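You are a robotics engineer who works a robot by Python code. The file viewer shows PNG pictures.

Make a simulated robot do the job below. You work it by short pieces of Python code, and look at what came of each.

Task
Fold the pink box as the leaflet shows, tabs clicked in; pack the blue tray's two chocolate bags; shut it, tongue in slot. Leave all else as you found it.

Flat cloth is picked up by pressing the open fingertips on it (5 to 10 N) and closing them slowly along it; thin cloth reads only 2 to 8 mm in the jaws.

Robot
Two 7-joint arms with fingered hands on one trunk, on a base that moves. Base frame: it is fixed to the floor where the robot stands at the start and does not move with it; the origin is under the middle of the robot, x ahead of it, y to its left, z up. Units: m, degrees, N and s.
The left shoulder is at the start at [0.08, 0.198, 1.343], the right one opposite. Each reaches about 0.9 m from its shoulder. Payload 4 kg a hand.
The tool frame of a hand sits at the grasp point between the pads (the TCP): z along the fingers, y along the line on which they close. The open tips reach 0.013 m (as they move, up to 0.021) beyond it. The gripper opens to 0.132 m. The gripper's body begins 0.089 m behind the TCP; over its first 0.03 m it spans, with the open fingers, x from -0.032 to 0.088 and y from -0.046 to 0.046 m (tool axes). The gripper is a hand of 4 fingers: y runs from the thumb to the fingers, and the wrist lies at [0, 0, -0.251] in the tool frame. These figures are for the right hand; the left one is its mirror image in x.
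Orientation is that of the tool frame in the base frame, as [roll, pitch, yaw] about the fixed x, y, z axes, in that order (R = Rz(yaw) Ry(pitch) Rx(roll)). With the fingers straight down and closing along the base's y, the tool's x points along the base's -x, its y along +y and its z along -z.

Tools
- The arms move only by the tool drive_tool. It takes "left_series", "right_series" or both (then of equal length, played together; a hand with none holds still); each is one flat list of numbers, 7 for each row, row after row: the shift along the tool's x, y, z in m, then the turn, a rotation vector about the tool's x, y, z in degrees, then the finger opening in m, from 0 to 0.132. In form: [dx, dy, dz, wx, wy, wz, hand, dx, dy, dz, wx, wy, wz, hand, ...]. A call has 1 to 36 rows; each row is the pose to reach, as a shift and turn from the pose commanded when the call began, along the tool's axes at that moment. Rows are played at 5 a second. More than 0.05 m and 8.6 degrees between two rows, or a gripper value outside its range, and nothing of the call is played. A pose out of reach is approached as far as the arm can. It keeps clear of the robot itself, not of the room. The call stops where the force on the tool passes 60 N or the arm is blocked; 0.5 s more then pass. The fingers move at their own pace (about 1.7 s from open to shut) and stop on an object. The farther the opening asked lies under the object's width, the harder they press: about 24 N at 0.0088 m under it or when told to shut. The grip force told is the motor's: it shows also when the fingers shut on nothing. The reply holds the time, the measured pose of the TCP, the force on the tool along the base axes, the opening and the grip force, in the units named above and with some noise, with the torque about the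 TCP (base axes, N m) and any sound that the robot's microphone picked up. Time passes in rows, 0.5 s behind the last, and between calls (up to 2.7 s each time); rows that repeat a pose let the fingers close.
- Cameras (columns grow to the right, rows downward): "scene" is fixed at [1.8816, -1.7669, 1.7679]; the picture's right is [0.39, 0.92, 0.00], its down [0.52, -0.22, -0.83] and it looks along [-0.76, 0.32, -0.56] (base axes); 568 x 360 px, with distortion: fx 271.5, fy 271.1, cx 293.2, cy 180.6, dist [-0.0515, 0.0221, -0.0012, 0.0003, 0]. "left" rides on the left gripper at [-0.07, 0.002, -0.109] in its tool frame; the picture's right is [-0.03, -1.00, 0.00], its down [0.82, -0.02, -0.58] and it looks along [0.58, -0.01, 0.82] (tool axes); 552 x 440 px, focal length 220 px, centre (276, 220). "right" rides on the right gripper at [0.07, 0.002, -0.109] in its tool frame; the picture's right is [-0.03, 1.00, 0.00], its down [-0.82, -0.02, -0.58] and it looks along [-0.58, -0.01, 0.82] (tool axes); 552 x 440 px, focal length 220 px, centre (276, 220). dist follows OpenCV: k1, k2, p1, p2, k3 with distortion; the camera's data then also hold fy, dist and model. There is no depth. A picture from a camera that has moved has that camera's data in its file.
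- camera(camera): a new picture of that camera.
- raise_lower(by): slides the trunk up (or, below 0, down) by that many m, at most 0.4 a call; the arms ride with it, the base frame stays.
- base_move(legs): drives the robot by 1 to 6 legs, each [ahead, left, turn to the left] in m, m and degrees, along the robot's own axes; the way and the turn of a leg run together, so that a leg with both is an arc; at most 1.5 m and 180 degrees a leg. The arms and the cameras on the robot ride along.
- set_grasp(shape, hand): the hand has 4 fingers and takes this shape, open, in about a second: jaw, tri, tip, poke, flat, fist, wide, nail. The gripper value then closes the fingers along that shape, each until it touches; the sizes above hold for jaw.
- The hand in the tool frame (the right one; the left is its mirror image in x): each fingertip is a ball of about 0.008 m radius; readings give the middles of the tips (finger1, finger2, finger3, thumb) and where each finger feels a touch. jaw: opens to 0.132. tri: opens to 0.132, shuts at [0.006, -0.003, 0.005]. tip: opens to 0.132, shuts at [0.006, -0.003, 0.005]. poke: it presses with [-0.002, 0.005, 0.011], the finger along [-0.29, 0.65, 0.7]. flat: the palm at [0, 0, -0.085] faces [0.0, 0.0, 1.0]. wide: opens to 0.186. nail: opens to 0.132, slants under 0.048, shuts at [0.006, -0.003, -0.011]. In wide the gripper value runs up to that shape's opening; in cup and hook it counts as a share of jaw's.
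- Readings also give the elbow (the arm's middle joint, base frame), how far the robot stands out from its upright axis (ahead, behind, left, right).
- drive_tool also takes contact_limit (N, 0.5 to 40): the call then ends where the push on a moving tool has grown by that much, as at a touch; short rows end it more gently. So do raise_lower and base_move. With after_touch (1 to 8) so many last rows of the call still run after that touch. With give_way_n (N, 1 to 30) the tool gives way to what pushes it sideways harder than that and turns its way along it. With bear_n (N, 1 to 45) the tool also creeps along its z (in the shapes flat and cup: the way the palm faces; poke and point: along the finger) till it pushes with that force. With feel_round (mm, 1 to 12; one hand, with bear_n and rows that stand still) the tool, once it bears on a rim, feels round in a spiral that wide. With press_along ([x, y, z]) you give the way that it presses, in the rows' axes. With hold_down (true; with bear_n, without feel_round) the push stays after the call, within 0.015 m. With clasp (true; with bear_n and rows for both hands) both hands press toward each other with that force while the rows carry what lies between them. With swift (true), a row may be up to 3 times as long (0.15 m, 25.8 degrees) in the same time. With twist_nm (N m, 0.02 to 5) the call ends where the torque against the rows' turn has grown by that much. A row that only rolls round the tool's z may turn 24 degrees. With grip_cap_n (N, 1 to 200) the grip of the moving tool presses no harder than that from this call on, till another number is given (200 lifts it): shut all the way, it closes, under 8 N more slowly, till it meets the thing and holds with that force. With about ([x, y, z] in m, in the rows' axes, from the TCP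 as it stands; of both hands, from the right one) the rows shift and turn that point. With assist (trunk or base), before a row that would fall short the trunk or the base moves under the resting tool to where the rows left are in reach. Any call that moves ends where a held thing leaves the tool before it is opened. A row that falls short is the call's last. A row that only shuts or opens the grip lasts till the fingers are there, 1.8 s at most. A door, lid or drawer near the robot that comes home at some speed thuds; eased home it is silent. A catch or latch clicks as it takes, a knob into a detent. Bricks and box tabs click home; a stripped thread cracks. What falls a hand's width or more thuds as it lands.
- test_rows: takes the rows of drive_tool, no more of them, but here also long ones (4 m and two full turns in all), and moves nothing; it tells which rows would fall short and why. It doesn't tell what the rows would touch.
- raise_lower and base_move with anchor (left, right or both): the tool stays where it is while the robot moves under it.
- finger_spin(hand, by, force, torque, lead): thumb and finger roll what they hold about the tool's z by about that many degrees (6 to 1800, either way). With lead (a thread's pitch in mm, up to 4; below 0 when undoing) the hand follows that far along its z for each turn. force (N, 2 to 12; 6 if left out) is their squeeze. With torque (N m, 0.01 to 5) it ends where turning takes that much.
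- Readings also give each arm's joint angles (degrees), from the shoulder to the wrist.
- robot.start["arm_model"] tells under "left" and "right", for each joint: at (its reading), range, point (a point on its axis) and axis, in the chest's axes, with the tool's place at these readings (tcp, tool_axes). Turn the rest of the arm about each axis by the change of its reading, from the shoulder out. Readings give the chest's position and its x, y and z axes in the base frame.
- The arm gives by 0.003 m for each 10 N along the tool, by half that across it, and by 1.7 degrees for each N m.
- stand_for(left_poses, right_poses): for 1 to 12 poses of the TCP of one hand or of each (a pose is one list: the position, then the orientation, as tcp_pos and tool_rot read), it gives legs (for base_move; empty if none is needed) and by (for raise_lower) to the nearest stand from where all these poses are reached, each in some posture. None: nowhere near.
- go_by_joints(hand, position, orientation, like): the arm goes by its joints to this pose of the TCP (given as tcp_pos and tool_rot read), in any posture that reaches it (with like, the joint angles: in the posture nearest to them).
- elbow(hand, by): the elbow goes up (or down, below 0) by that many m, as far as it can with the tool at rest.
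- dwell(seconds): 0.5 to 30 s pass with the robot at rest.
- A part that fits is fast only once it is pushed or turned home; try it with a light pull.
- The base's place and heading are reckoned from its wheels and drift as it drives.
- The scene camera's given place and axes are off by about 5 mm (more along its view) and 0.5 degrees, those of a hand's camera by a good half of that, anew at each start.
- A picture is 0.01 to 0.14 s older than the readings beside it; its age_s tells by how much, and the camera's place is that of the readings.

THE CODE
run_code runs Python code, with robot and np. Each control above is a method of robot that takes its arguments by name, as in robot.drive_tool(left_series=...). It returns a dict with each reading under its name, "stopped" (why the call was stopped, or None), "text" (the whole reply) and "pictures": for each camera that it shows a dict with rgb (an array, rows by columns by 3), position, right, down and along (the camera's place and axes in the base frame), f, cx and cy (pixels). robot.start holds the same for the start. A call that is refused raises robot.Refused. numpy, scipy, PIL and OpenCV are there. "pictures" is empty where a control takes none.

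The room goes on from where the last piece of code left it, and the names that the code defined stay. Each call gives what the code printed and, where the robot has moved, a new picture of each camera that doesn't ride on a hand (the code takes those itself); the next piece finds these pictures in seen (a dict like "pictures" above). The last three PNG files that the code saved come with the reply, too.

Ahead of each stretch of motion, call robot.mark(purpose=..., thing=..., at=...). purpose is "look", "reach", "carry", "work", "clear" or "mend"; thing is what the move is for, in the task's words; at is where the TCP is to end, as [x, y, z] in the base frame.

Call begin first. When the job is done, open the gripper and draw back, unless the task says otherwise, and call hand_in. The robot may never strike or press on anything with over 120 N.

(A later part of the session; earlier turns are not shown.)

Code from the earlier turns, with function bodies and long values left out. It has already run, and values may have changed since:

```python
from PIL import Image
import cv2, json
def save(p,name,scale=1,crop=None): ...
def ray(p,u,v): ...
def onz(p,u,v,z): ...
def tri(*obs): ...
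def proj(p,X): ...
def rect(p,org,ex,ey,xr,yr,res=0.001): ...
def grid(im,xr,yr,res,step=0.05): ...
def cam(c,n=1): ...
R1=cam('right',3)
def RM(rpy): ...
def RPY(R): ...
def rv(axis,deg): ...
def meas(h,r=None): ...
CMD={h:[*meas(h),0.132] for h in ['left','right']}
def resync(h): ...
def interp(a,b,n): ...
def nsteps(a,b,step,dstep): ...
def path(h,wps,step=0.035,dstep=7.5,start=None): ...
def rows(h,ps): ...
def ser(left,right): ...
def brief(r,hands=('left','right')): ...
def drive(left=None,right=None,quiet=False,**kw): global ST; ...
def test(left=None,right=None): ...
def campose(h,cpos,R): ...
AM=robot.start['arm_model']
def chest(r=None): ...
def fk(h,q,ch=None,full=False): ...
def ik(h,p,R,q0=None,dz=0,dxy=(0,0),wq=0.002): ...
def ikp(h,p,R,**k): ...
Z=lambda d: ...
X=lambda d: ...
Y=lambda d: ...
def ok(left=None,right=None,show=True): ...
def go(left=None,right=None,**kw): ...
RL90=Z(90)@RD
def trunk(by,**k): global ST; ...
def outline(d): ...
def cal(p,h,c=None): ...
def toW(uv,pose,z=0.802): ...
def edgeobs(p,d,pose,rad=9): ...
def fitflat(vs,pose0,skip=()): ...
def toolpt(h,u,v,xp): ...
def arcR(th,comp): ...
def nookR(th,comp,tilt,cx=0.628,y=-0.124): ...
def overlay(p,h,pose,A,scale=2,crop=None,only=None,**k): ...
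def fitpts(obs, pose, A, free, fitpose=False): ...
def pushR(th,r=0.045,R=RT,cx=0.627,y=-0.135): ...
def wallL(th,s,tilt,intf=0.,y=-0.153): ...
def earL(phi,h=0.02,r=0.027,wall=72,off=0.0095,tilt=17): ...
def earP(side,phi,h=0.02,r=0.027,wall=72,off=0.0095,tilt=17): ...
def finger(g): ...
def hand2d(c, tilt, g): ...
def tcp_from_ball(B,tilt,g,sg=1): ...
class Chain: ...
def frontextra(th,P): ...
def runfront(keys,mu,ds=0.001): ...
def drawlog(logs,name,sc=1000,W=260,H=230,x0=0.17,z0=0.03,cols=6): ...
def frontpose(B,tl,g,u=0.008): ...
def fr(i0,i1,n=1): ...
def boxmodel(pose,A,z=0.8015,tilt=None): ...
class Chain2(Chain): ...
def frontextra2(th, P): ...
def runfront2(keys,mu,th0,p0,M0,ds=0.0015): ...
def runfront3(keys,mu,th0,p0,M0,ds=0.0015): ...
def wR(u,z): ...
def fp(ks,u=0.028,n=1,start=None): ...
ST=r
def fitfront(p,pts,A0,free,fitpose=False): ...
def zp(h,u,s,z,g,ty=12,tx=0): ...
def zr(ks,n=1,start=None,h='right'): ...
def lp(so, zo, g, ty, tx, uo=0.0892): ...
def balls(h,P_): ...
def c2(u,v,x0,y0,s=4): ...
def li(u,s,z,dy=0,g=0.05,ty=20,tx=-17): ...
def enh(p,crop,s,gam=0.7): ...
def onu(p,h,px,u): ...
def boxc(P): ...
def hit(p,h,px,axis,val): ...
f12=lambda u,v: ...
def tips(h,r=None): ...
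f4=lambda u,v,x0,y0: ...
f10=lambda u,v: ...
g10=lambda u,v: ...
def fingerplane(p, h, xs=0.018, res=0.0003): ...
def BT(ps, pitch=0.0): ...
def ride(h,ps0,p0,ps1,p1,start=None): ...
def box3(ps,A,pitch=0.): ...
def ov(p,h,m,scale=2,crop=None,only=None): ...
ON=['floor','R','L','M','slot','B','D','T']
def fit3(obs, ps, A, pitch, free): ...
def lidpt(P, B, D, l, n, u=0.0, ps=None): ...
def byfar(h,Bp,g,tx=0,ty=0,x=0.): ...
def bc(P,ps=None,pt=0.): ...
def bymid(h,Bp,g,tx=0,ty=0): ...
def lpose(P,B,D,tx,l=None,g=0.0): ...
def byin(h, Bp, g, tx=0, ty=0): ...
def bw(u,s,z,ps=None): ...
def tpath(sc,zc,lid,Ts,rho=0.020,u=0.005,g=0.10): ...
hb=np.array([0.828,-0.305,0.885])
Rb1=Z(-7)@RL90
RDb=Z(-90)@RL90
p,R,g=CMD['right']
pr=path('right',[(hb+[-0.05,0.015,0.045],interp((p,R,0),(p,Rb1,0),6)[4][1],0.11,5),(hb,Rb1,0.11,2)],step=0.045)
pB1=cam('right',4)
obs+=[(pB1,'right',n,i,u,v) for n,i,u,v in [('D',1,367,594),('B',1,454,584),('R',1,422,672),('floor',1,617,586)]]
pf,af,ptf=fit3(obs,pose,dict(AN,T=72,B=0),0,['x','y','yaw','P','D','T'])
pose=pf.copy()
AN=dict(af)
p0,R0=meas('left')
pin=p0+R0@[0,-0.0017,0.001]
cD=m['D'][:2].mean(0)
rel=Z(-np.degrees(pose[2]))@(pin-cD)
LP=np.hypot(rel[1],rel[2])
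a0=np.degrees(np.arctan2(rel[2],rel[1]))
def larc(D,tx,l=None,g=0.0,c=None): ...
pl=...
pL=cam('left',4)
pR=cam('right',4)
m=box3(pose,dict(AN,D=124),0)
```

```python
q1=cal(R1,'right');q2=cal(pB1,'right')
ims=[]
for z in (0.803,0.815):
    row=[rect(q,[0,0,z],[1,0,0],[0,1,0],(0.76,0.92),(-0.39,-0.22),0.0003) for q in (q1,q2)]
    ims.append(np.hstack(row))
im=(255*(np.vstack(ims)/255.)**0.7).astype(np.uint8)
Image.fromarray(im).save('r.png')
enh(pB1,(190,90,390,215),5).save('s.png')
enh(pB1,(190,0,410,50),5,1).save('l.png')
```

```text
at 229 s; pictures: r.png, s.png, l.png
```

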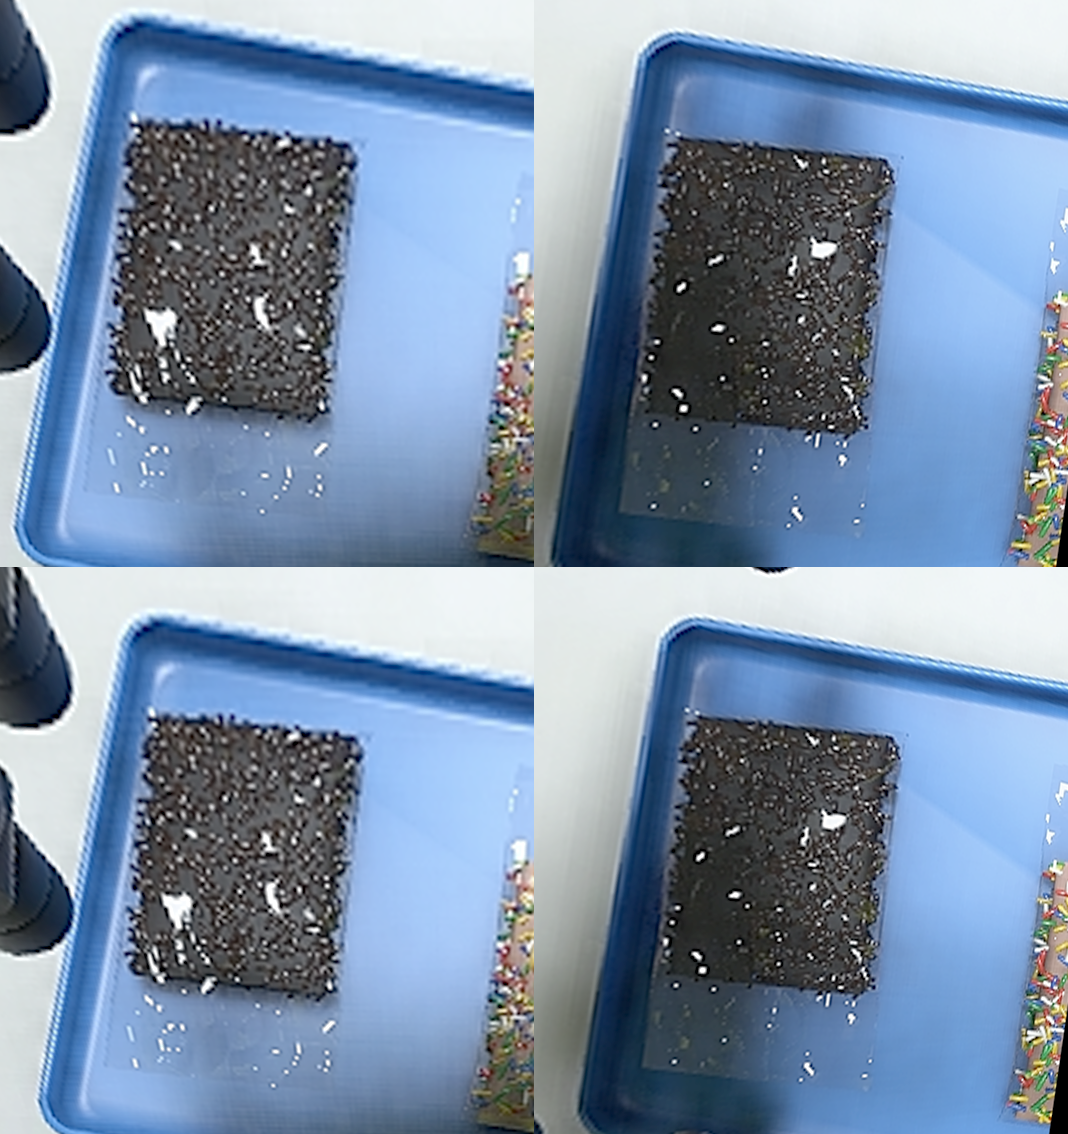

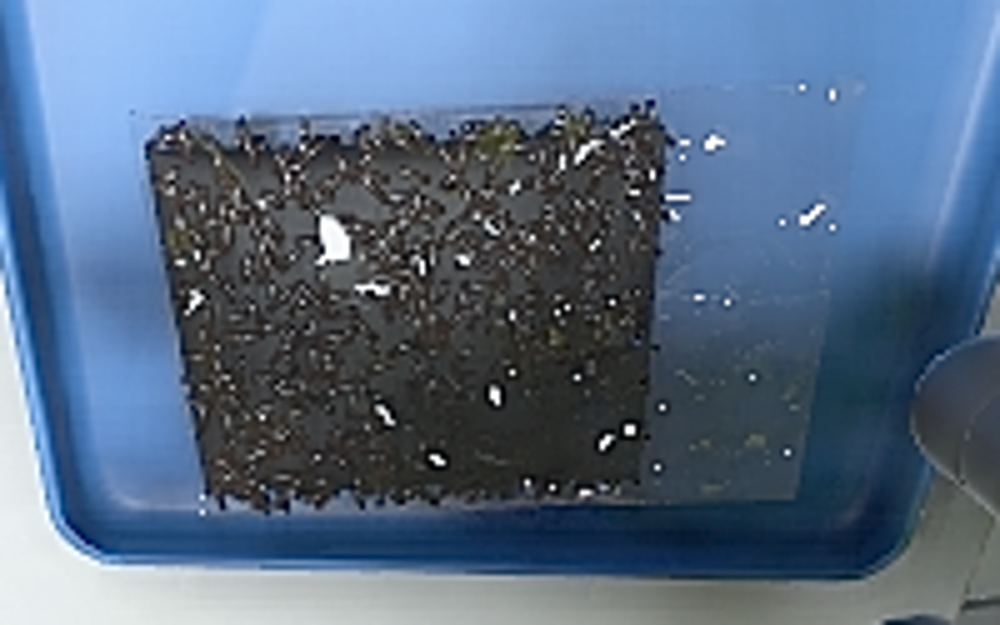

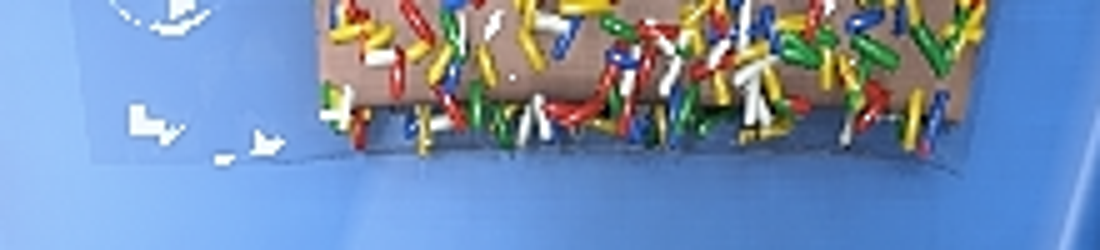

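```python
pm,Rm=meas('left');F=np.array(ST['left_mean force']);CMD['left'][0]=pm-0.0003*F;CMD['left'][1]=Rm
lc=np.linalg.norm((pm+Rm@[0,-0.0017,0.001]-cD)[1:]);print(lc)
pl=[larc(D,tx,lc-0.0005) for D,tx in [(118,24),(108,17),(98,10),(88,4),(79,0),(72,-3)]]
pe,Re,_=pl[-1]
wait=bw(-0.175,0.135,0.125);Rw=Z(np.degrees(pose[2]))@RL90
pl+=path('left',[(pe+[-0.001,-0.002,0.002],Re,0.02,1),(pe+[-0.004,-0.005,0.008],Re,0.04,1),(pe+[-0.015,-0.008,0.018],Rw,0.058,1),(pe+[-0.05,-0.010,0.035],Rw,0.07,1),(wait,Rw,0.075,2)],start=pl[-1])
Rb1=Z(-6)@RL90;g1=np.array([0.8342,-0.3093,0.8175])
resync('right')
pr=[tuple(CMD['right'])]*8+path('right',[(g1+[0,0,0.02],Rb1,0.0875,4)])
robot.mark(purpose='clear',thing='lid of the pink box',at=wait.tolist())
r=go(pl,pr)
print(meas('right')[0]-pr[-1][0])
pL=cam('left',4);pB2=cam('right',4)
m=box3(pose,dict(AN,P=0,B=15,D=64),0)
ov(pL,'left',m,only=ON).save('l.png');save(pB2,'r.png',2)
```

```text
0.06899823914904583
clock: 232.2
left_tcp_pos: [0.3942, -0.1997, 0.9227]
left_tool_rot: [179.9, 0.2, 1.4]
left_force: [0.1, -0.5, 0.2]
left_wrist_torque: [0.04, 0.0, -0.01]
left_width: 0.0744
left_finger_force: 0.1
right_tcp_pos: [0.835, -0.3086, 0.8378]
right_tool_rot: [179.9, 0.1, -6.1]
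right_force: [0.4, 0.0, -0.5]
right_wrist_torque: [0.0, -0.01, 0.01]
right_width: 0.0858
right_finger_force: 0.0
left joints allow a turn about the tool's z of: [130.0, -240.0]
right joints allow a turn about the tool's z of: [250.0, -120.0]
[0.0008 0.0007 0.0003]
at 232 s; pictures: scene, l.png, r.png
```

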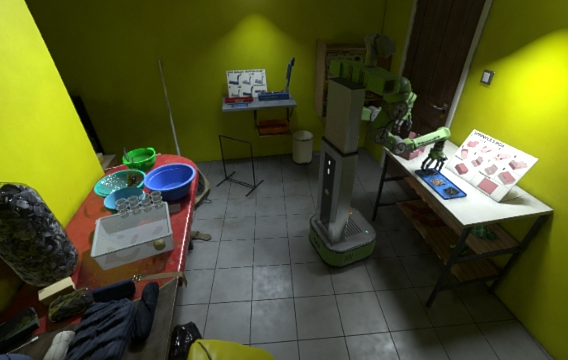

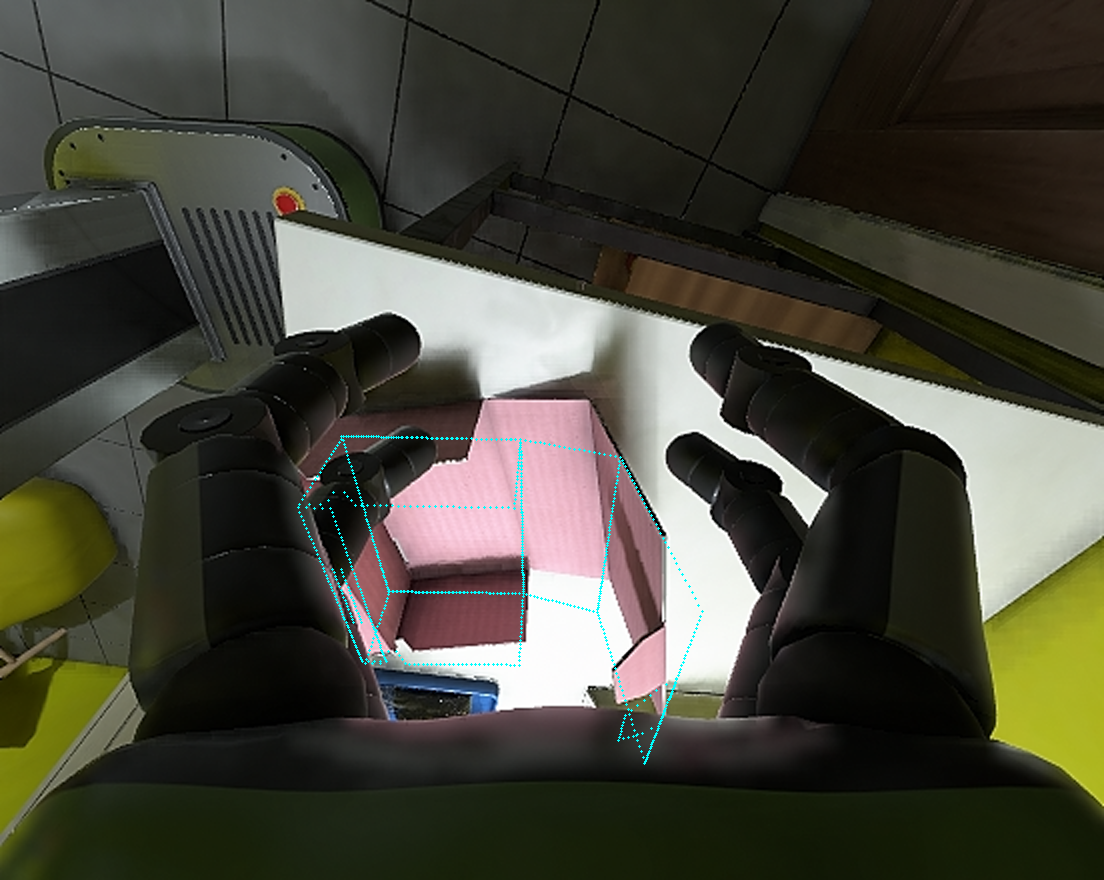

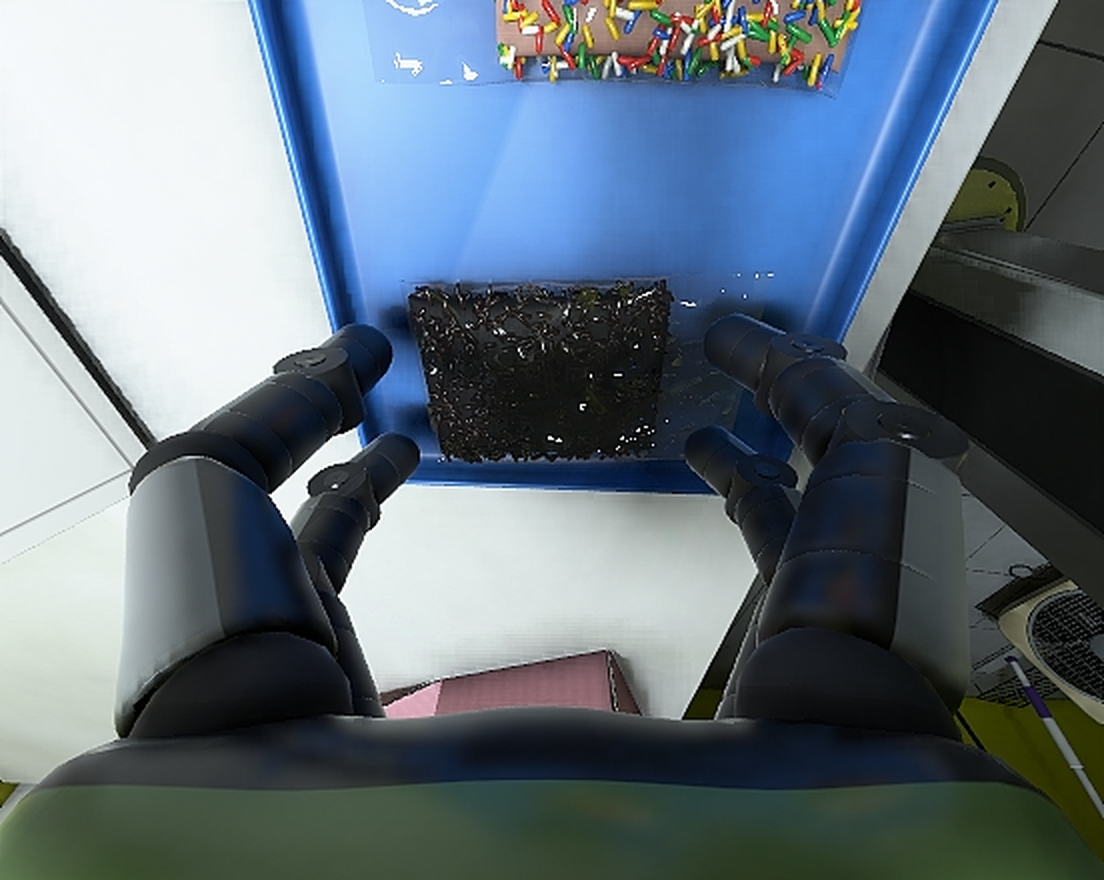

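```python
obs=[(pL,'left',n,i,u,v) for n,i,u,v in [('B',0,483,400),('D',0,590,400),('D',3,664,537),('L',1,467,460),('B',1,527,568),('D',1,607,578),('R',1,524,641),('T',0,664,625),('T',4,613,670)]]
obs+=[(pB2,'right',n,i,u,v) for n,i,u,v in [('floor',1,610,651),('B',1,440,682)]]
pf,af,ptf=fit3(obs,pose,dict(AN,P=0,B=15,D=64),0,['x','y','yaw','B','D','T'])
pose=pf.copy();AN=dict(af);m=box3(pose,AN,0);print(np.round(m['floor'],4),np.round([bc(x) for x in m['T']],4))
ov(pL,'left',m,only=ON).save('l.png')
q2=cal(pB1,'right');q3=cal(pB2,'right')
# height of the bag's top by matching the two rectified views
for z in np.arange(0.806,0.826,0.002):
    a_,b_=[cv2.GaussianBlur(rect(q,[0,0,z],[1,0,0],[0,1,0],(0.812,0.858),(-0.335,-0.278),0.0003).astype(np.float32).mean(2).clip(0,90),(0,0),1.0) for q in (q2,q3)]
    a_-=cv2.GaussianBlur(a_,(0,0),6);b_-=cv2.GaussianBlur(b_,(0,0),6)
    cc=cv2.matchTemplate(a_,b_[15:-15,15:-15],cv2.TM_CCOEFF_NORMED);_,mx,_,loc=cv2.minMaxLoc(cc);print(round(z,3),round(mx,2),np.array(loc)-15)
im=rect(q3,[0,0,0.812],[1,0,0],[0,1,0],(0.76,0.92),(-0.39,-0.22),0.0002);im=(255*(im/255.)**0.7).astype(np.uint8).copy()
p,R=meas('right')
for t in ST['right_fingertips']:
    w=p+R@np.array(t);cv2.circle(im,(int((w[0]-0.76)/0.0002),int((-0.22-w[1])/0.0002)),40,(255,255,0),2)
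Image.fromarray(im).save('r.png')
```

```text
[ 0.5485 -0.279   0.1901] pitch 0.0 {'B': 13.6, 'D': 65.3, 'T': 73.4} res [[0.0, -0.6], [-1.0, -0.8], [0.7, -0.3], [0.6, 1.8], [0.7, 0.8], [0.1, -0.1], [0.4, 0.1], [0.1, -0.2], [-0.9, 0.6], [-0.2, 1.0], [1.1, -0.1]]
[[ 0.4809 -0.3498  0.801 ]
 [ 0.6376 -0.3197  0.801 ]
 [ 0.6161 -0.2082  0.801 ]
 [ 0.4595 -0.2384  0.801 ]] [[-0.024   0.1963  0.1205]
 [ 0.024   0.1963  0.1205]
 [ 0.024   0.1857  0.1261]
 [ 0.014   0.1711  0.1338]
 [-0.014   0.1711  0.1338]
 [-0.024   0.1857  0.1261]]
0.806 0.22 [4 2]
0.808 0.21 [3 2]
0.81 0.21 [2 2]
0.812 0.21 [1 2]
0.814 0.19 [0 2]
0.816 0.2 [-1  1]
0.818 0.2 [-2  1]
0.82 0.19 [-3  1]
0.822 0.16 [-4  0]
0.824 0.13 [-5  0]
at 232 s; pictures: l.png, r.png
```

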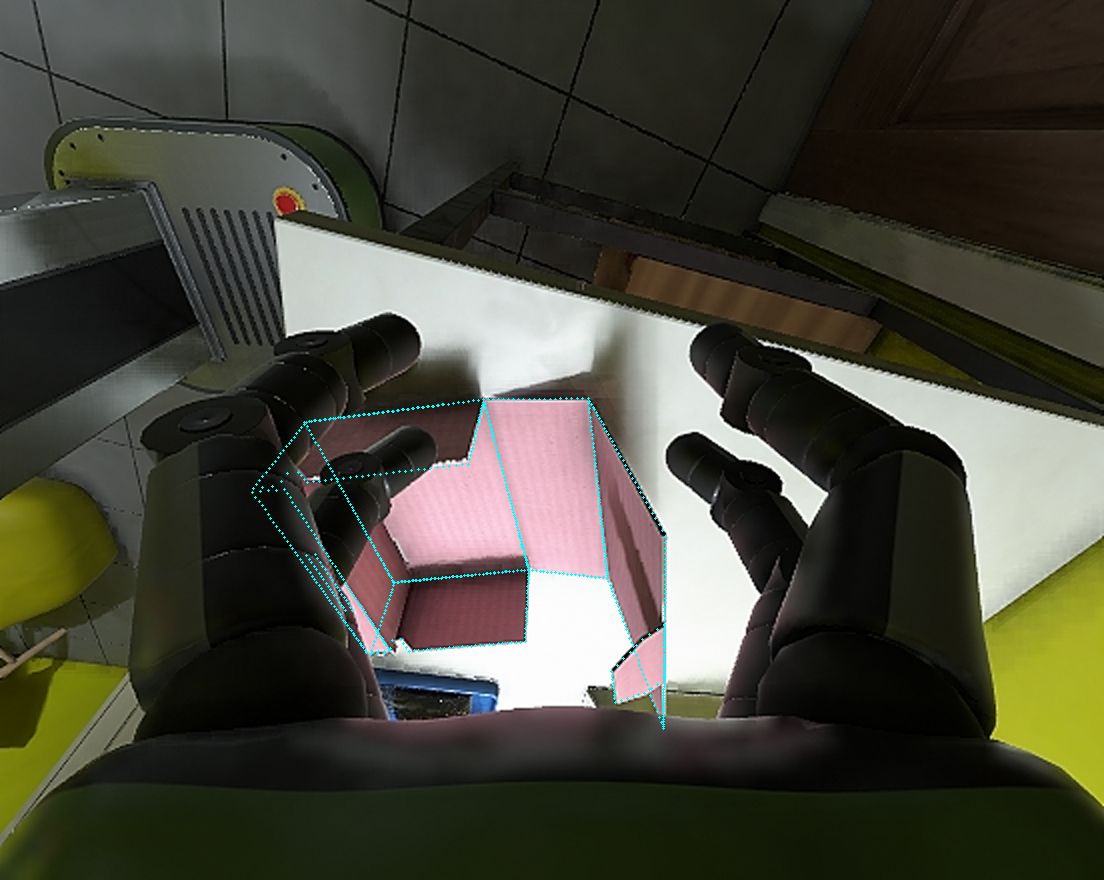

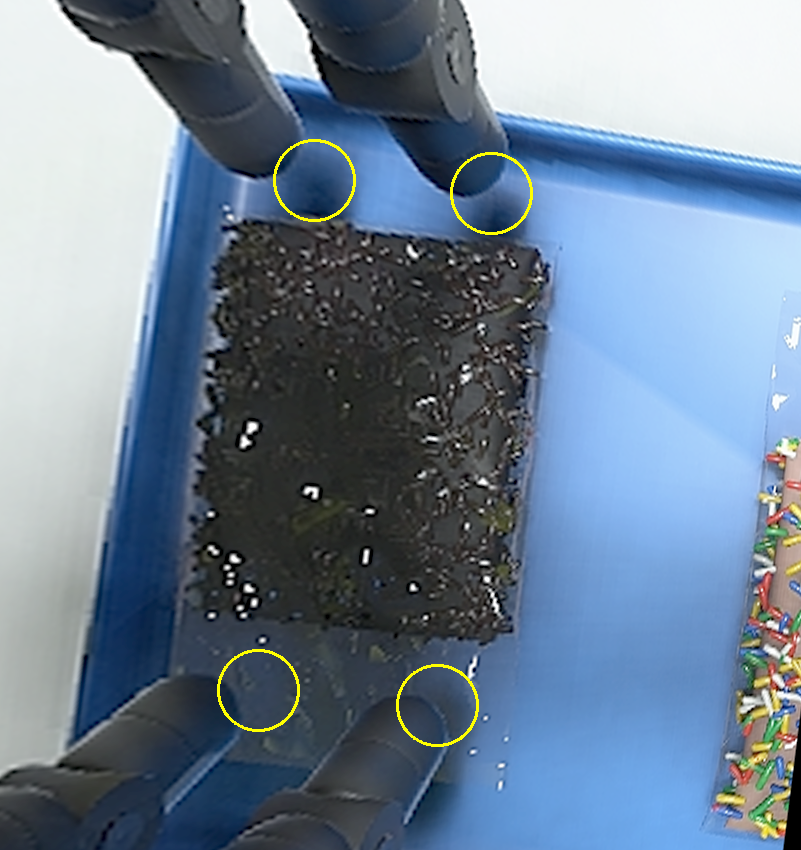

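```python
resync('right');p,R,g=CMD['right']
xy=p[:2]+[-0.001,0.0012]
pr=[(np.r_[xy,z],R,0.0875) for z in (0.832,0.827,0.823,0.8205,0.819,0.818,0.817,0.816,0.815,0.8143,0.8136)]
robot.mark(purpose='reach',thing='first chocolate bag',at=[*xy.tolist(),0.816])
r=go(right=pr,contact_limit=2.0)
print(r['right_fingertips'])
pB3=cam('right',4);save(pB3,'r.png',3,(120,90,440,290))
```

```text
resync right
clock: 234.0
left_tcp_pos: [0.3944, -0.1987, 0.9238]
left_tool_rot: [179.9, 0.3, 1.4]
left_force: [0.0, 0.0, -0.2]
left_wrist_torque: [-0.02, 0.04, 0.03]
left_width: 0.0744
left_finger_force: 0.0
right_tcp_pos: [0.8318, -0.3059, 0.8195]
right_tool_rot: [179.8, 0.1, -6.1]
right_force: [0.5, 0.1, 0.5]
right_wrist_torque: [-0.03, 0.03, -0.03]
right_width: 0.0873
right_finger_force: 0.1
right joints allow a turn about the tool's z of: [250.0, -130.0]
stopped in row 6 (right hand): the force on the tool changed by as much as was asked; the commanded pose now lies on the row's line, as far along as the tool got
[[0.0181, 0.0512, 0.0043], [-0.018, 0.0525, 0.0059], [-0.0175, -0.0509, 0.0069], [0.0179, -0.0522, 0.0047]]
at 234 s; pictures: scene, r.png
```

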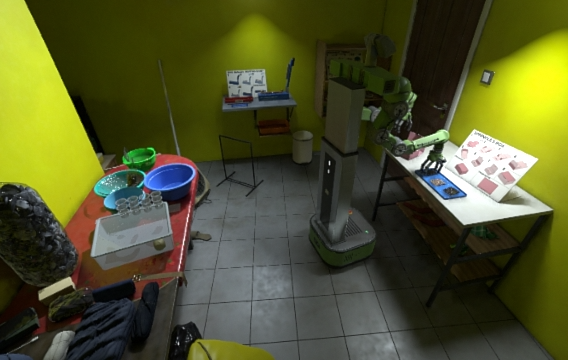

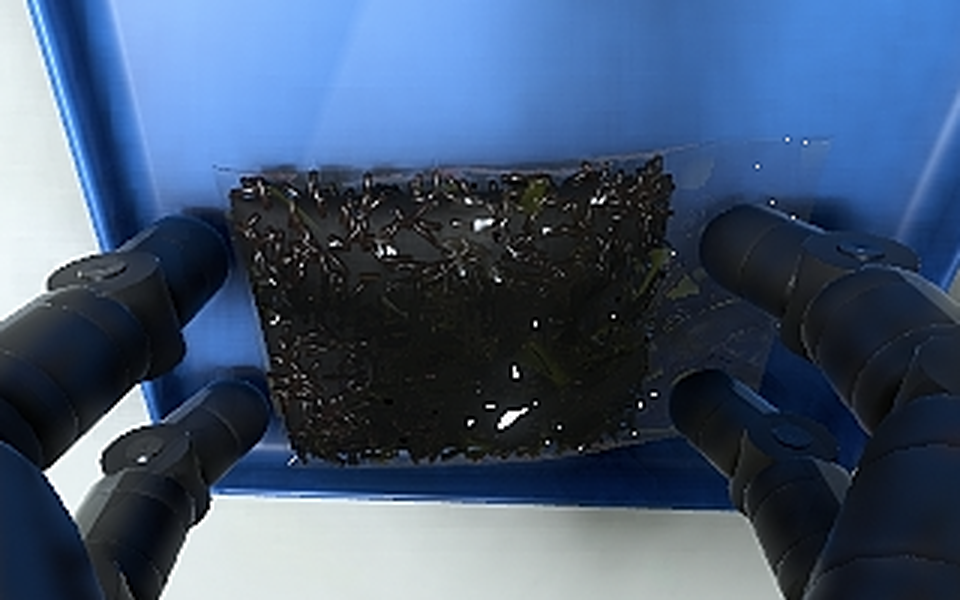

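```python
resync('right');p,R,g=CMD['right']
p1=p+[0,0.001,-0.0008]
r=go(right=[(p1,R,0.078),(p1,R,0.066),(p1,R,0.064)],grip_cap_n=8)
print(r['right_fingertips'])
pB3=cam('right',4);save(pB3,'r.png',3,(120,90,440,290))
```

```text
clock: 235.4
left_tcp_pos: [0.3942, -0.199, 0.9238]
left_tool_rot: [179.9, 0.2, 1.4]
left_force: [0.8, 0.1, -0.5]
left_mean force: [0.11, 0.36, 0.09]
left_wrist_torque: [-0.03, 0.03, 0.01]
left_width: 0.0744
left_finger_force: 0.1
right_tcp_pos: [0.8333, -0.3067, 0.8197]
right_tool_rot: [179.8, 0.1, -6.1]
right_force: [0.9, 0.1, 1.2]
right_mean force: [-0.52, -0.26, 1.2]
right_wrist_torque: [-0.06, 0.04, 0.01]
right_width: 0.0697
right_finger_force: 6.3
right joints allow a turn about the tool's z of: [250.0, -130.0]
[[0.0178, 0.0443, 0.0053], [-0.0182, 0.0446, 0.0043], [-0.0182, -0.0423, 0.0057], [0.0178, -0.0419, 0.0053]]
at 235 s; pictures: scene, r.png
```

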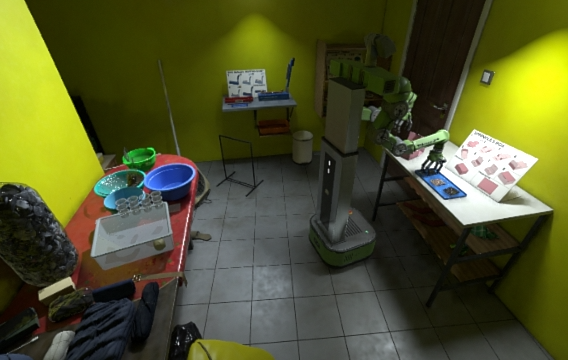

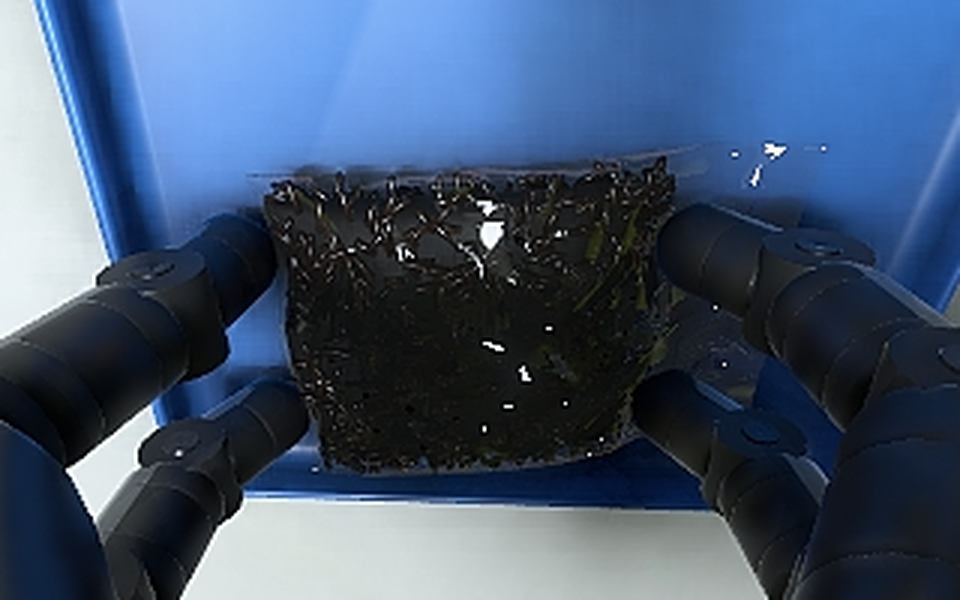

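```python
p,R,g=CMD['right'];g=0.062
Rp=Z(np.degrees(pose[2])-90)@RL90
place=bw(0.004,0.066,0.022)
robot.mark(purpose='carry',thing='first chocolate bag',at=place.tolist())
pr=path('right',[(p+[0,0,0.008],R,g,1),(p+[0,0,0.025],R,g,1),(p+[-0.008,0,0.05],Z(-5)@R,g,1),(p+[-0.03,0.002,0.075],Z(-12)@R,g,1)])
r=go(right=pr)
print(r['right_fingertips'])
pB3=cam('right',4);save(pB3,'r.png',2);pL=cam('left',4);save(pL,'l.png',5,(170,260,380,365))
```

```text
clock: 237.4
left_tcp_pos: [0.3942, -0.1988, 0.9237]
left_tool_rot: [179.9, 0.2, 1.4]
left_force: [0.4, 0.3, -0.1]
left_wrist_torque: [0.03, 0.02, 0.01]
left_width: 0.0744
left_finger_force: 0.1
right_tcp_pos: [0.8046, -0.3051, 0.8942]
right_tool_rot: [-179.9, -0.1, -18.1]
right_force: [0.2, 0.3, -1.3]
right_wrist_torque: [0.01, 0.03, -0.02]
right_width: 0.0464
right_finger_force: 0.3
right joints allow a turn about the tool's z of: [230.0, -130.0]
[[0.0183, 0.0312, 0.0062], [-0.0181, 0.0312, 0.005], [-0.0175, -0.0294, 0.0068], [0.0181, -0.0318, 0.005]]
at 239 s; pictures: scene, r.png, l.png
```

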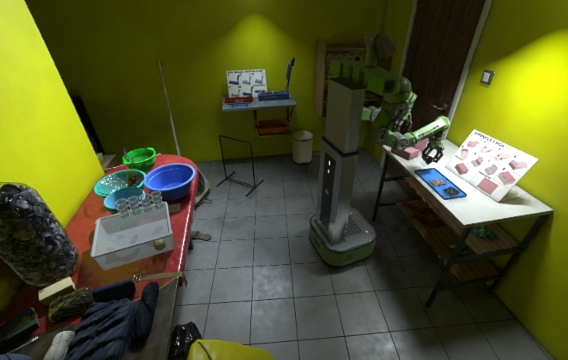

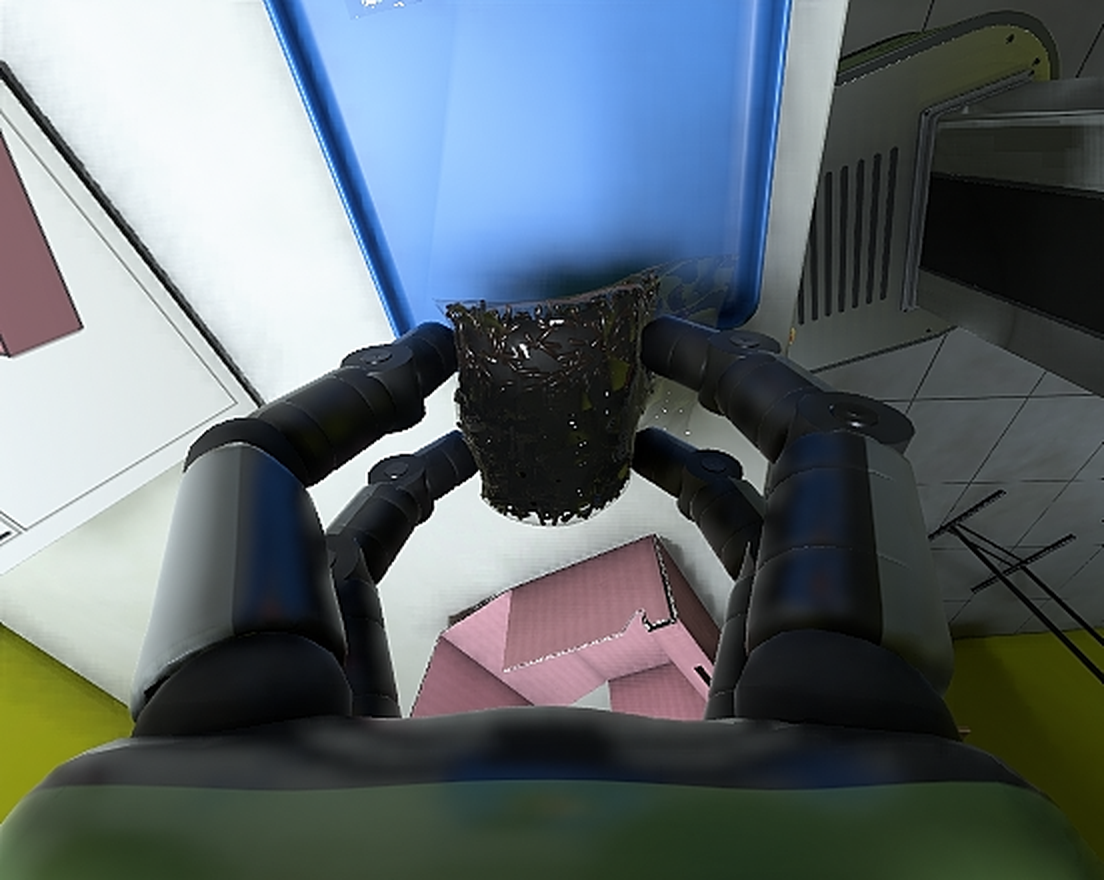

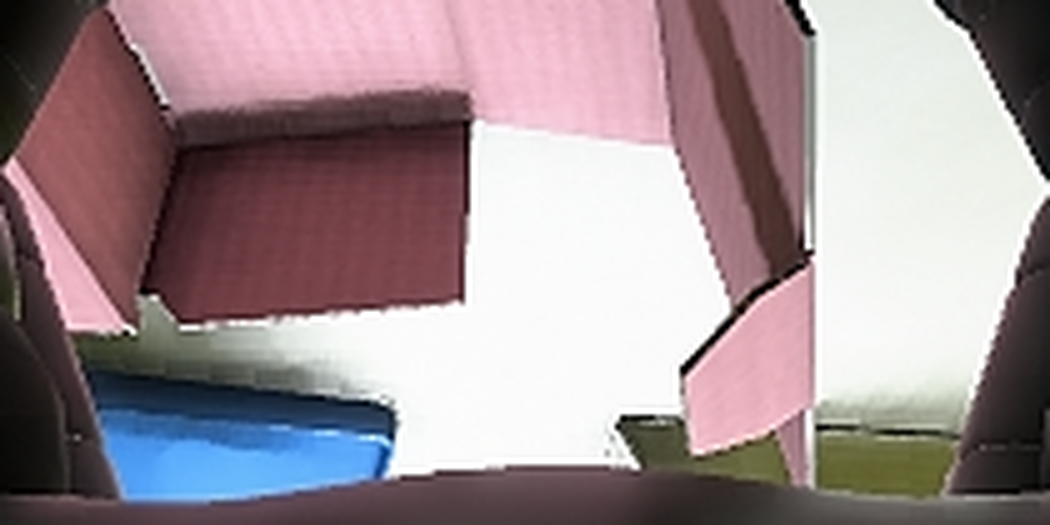

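```python
p,R,_=CMD['right'];g=0.042
top=bw(0.003,0.064,0.100)
mid=(p+top)/2;mid[2]=0.908
pr=path('right',[(mid,interp((p,R,0),(p,Rp,0),2)[0][1],g,4),(top+[0.012,0.002,0.003],interp((p,R,0),(p,Rp,0),20)[18][1],g,4),(top-[0,0,0.01],Rp,g,1),(bw(0.003,0.064,0.06),Rp,g,1),(bw(0.003,0.064,0.033),Rp,g,1),(bw(0.003,0.064,0.020),Rp,g,1)],start=(p,R,g))
robot.mark(purpose='carry',thing='first chocolate bag',at=pr[-1][0].tolist())
r=go(right=pr)
print(r['right_fingertips'])
pB3=cam('right',4);pL=cam('left',4)
ov(pB3,'right',m,only=ON).save('r.png');save(pL,'l.png',4,(130,170,380,365))
```

```text
clock: 242.6
left_tcp_pos: [0.394, -0.1997, 0.9239]
left_tool_rot: [179.9, 0.2, 1.4]
left_force: [0.9, 0.6, 0.9]
left_wrist_torque: [0.01, 0.02, -0.02]
left_width: 0.0744
left_finger_force: 0.1
right_tcp_pos: [0.5512, -0.2724, 0.8214]
right_tool_rot: [-179.9, 0.6, -79.3]
right_force: [0.3, 1.1, 0.7]
right_wrist_torque: [-0.01, 0.03, -0.05]
right_width: 0.0315
right_finger_force: 0.1
right joints allow a turn about the tool's z of: [120.0, -240.0]
[[0.0178, 0.0248, 0.0059], [-0.0179, 0.0236, 0.007], [-0.0172, -0.0232, 0.0058], [0.0179, -0.0244, 0.0053]]
at 244 s; pictures: scene, r.png, l.png
```

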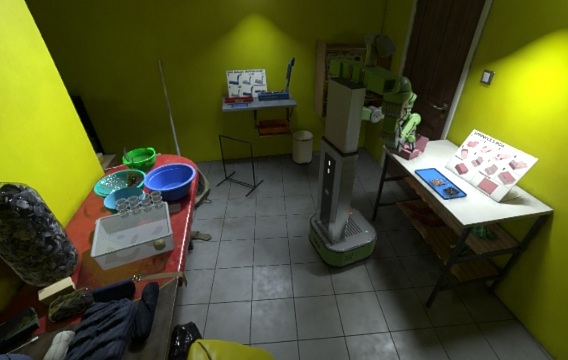

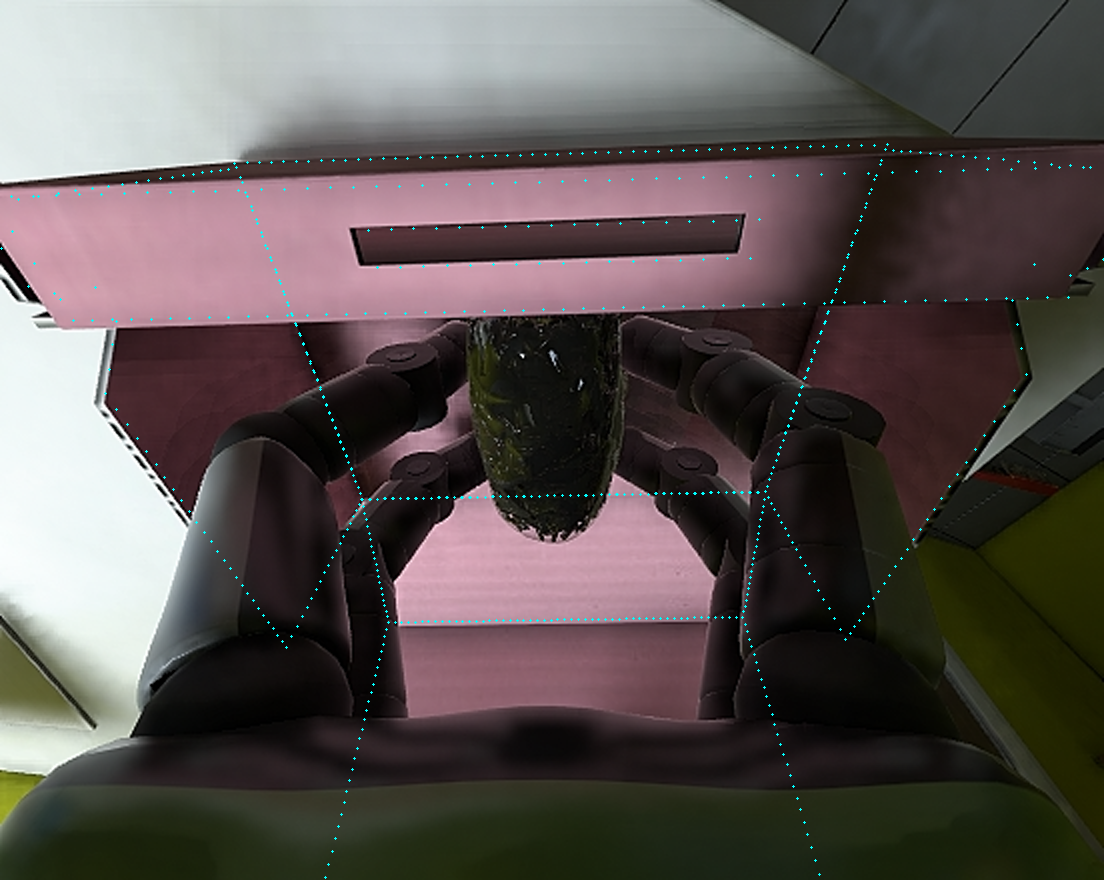

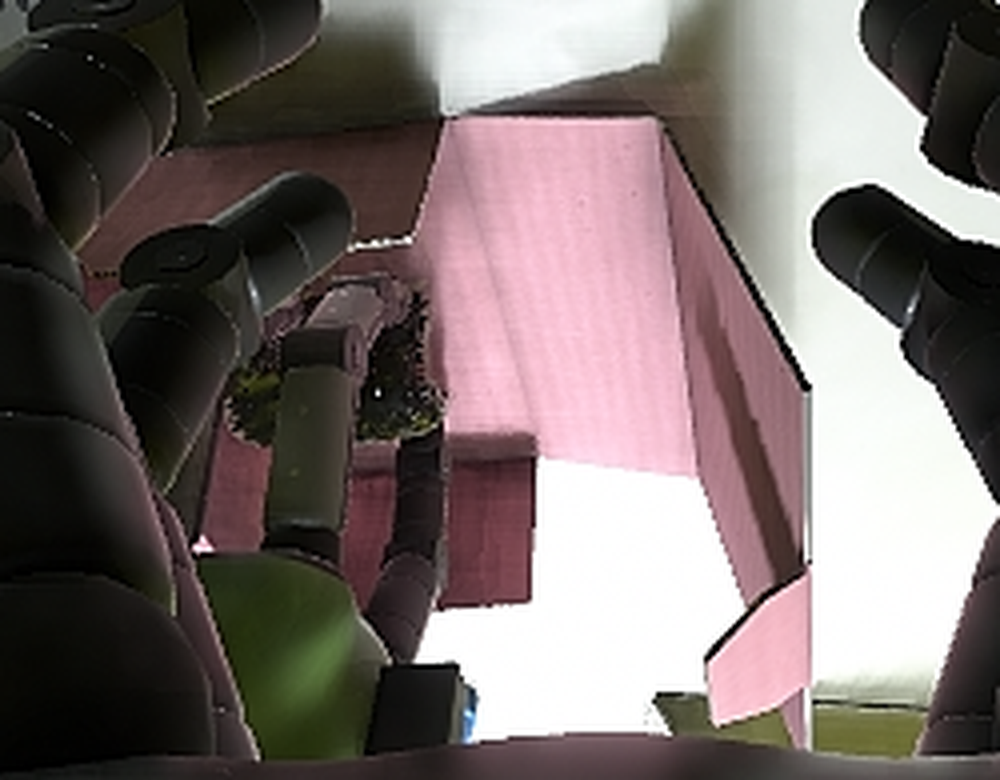

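```python
pl=cam('left',3);pr=cam('right',3);psn=cam('scene',3)
save(pl,'l.png',2);save(pr,'r.png',2);enh(psn,(200,120,400,260),5).save('s.png')
print(ST['text'])
```

```text
clock: 242.6
left_tcp_pos: [0.394, -0.1997, 0.9239]
left_tool_rot: [179.9, 0.2, 1.4]
left_force: [0.9, 0.6, 0.9]
left_wrist_torque: [0.01, 0.02, -0.02]
left_width: 0.0744
left_finger_force: 0.1
left_shape: jaw
left_fingertips: [[-0.0186, 0.045, 0.0054], [0.0185, 0.0448, 0.0053], [0.0181, -0.0447, 0.0049], [-0.0187, -0.0447, 0.0051]]
left_joint angles: [-3.2, 5.0, 61.2, 48.1, 116.4, 151.8, -59.1]
left_elbow: [0.3795, -0.4923, 1.0853]
right_tcp_pos: [0.5512, -0.2724, 0.8214]
right_tool_rot: [-179.9, 0.6, -79.3]
right_force: [0.3, 1.1, 0.7]
right_wrist_torque: [-0.01, 0.03, -0.05]
right_width: 0.0315
right_finger_force: 0.1
right_shape: jaw
right_fingertips: [[0.0178, 0.0248, 0.0059], [-0.0179, 0.0236, 0.007], [-0.0172, -0.0232, 0.0058], [0.0179, -0.0244, 0.0053]]
right_joint angles: [-28.1, 8.2, 28.5, 72.9, 125.6, 140.2, 53.3]
right_elbow: [0.6933, -0.5404, 1.0029]
right joints allow a turn about the tool's z of: [120.0, -240.0]
trunk travel left (down, up): [-0.695, 0.145]
robot x, y, heading: [0.5697, -0.7571, 90.2]
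stands out: [0.63, 0.275, 0.275, 0.289]
chest position: [0.5683, -0.7523, 1.2859]
chest axes: [[-0.0039, 1.0, -0.0024], [-1.0, -0.0039, -0.0004], [-0.0004, 0.0024, 1.0]]
at 244 s; pictures: l.png, r.png, s.png
```

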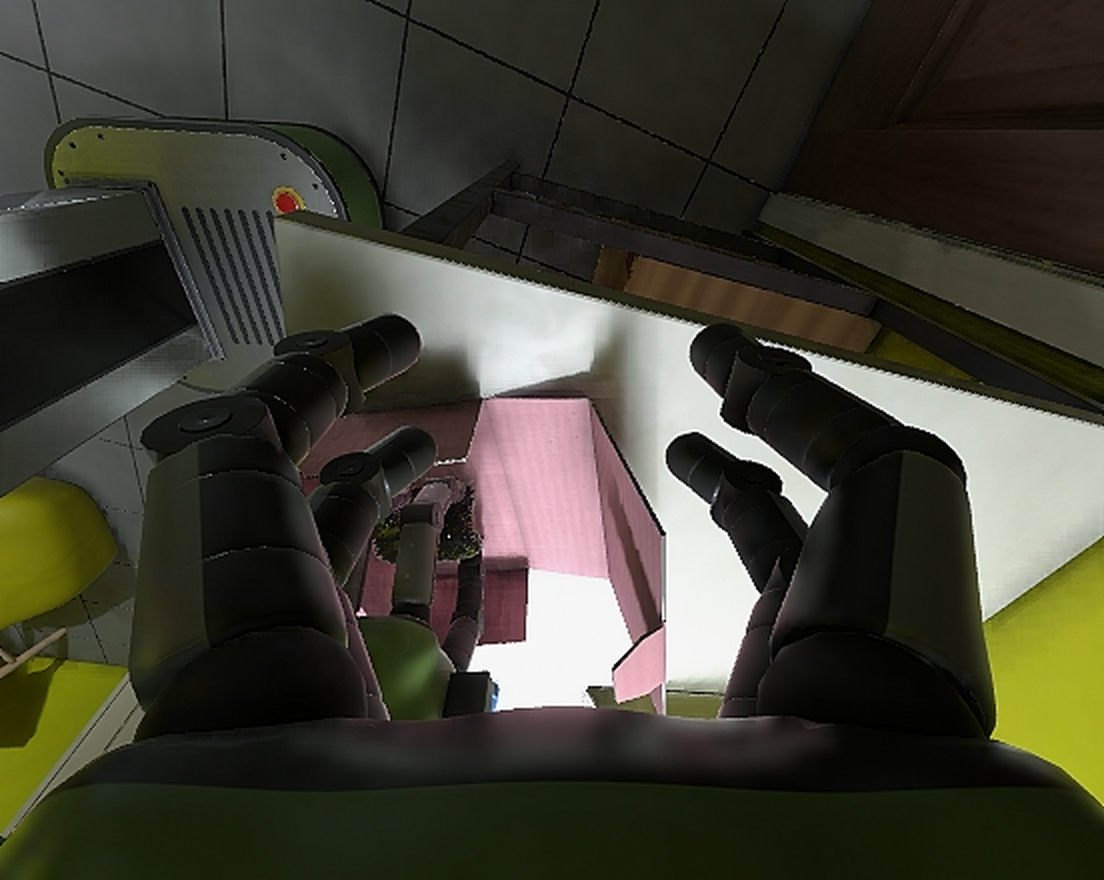

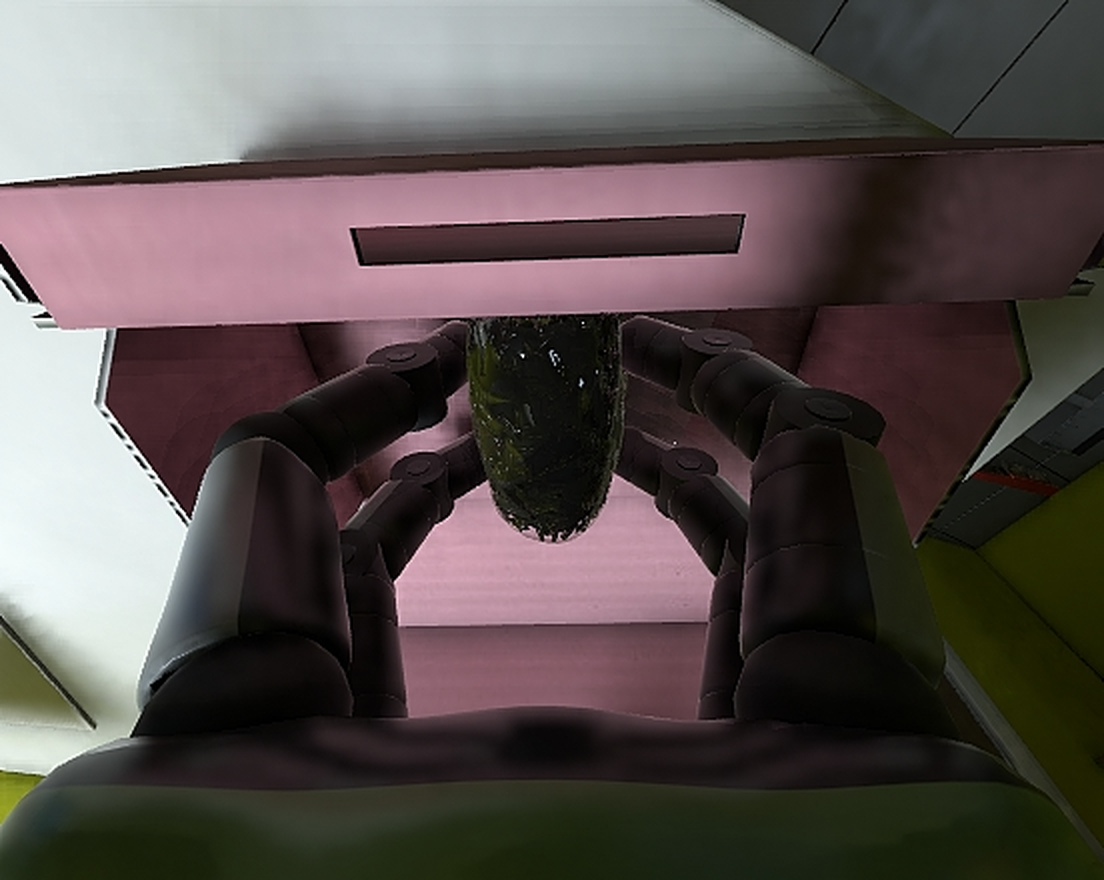

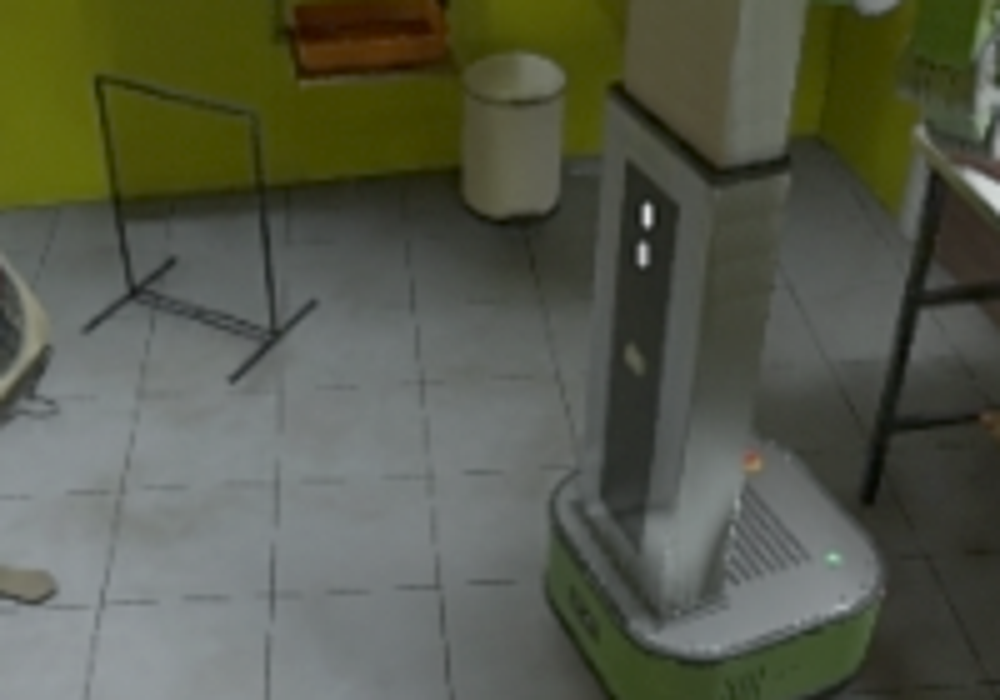

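```python
p0=CMD['right'][0].copy()
robot.mark(purpose='clear',thing='first chocolate bag',at=[float(p0[0]),float(p0[1]),0.91])
ps=path('right',[(None,None,0.082,4),(p0+[0,0,0.006],None,0.082,2)])
r=go(right=ps)
pl=cam('left',2);pr=cam('right',2)
save(pl,'l.png',2);save(pr,'r.png',2)
```

```text
clock: 246.7
left_tcp_pos: [0.3939, -0.1997, 0.9238]
left_tool_rot: [179.9, 0.2, 1.4]
left_force: [-0.5, -0.4, -0.1]
left_wrist_torque: [0.02, -0.01, -0.01]
left_width: 0.0744
left_finger_force: 0.0
right_tcp_pos: [0.5507, -0.2719, 0.8277]
right_tool_rot: [-179.8, 0.5, -79.1]
right_force: [0.2, 0.6, -0.1]
right_wrist_torque: [0.0, 0.0, -0.01]
right_width: 0.0814
right_finger_force: 0.0
right joints allow a turn about the tool's z of: [120.0, -240.0]
at 247 s; pictures: scene, l.png, r.png
```

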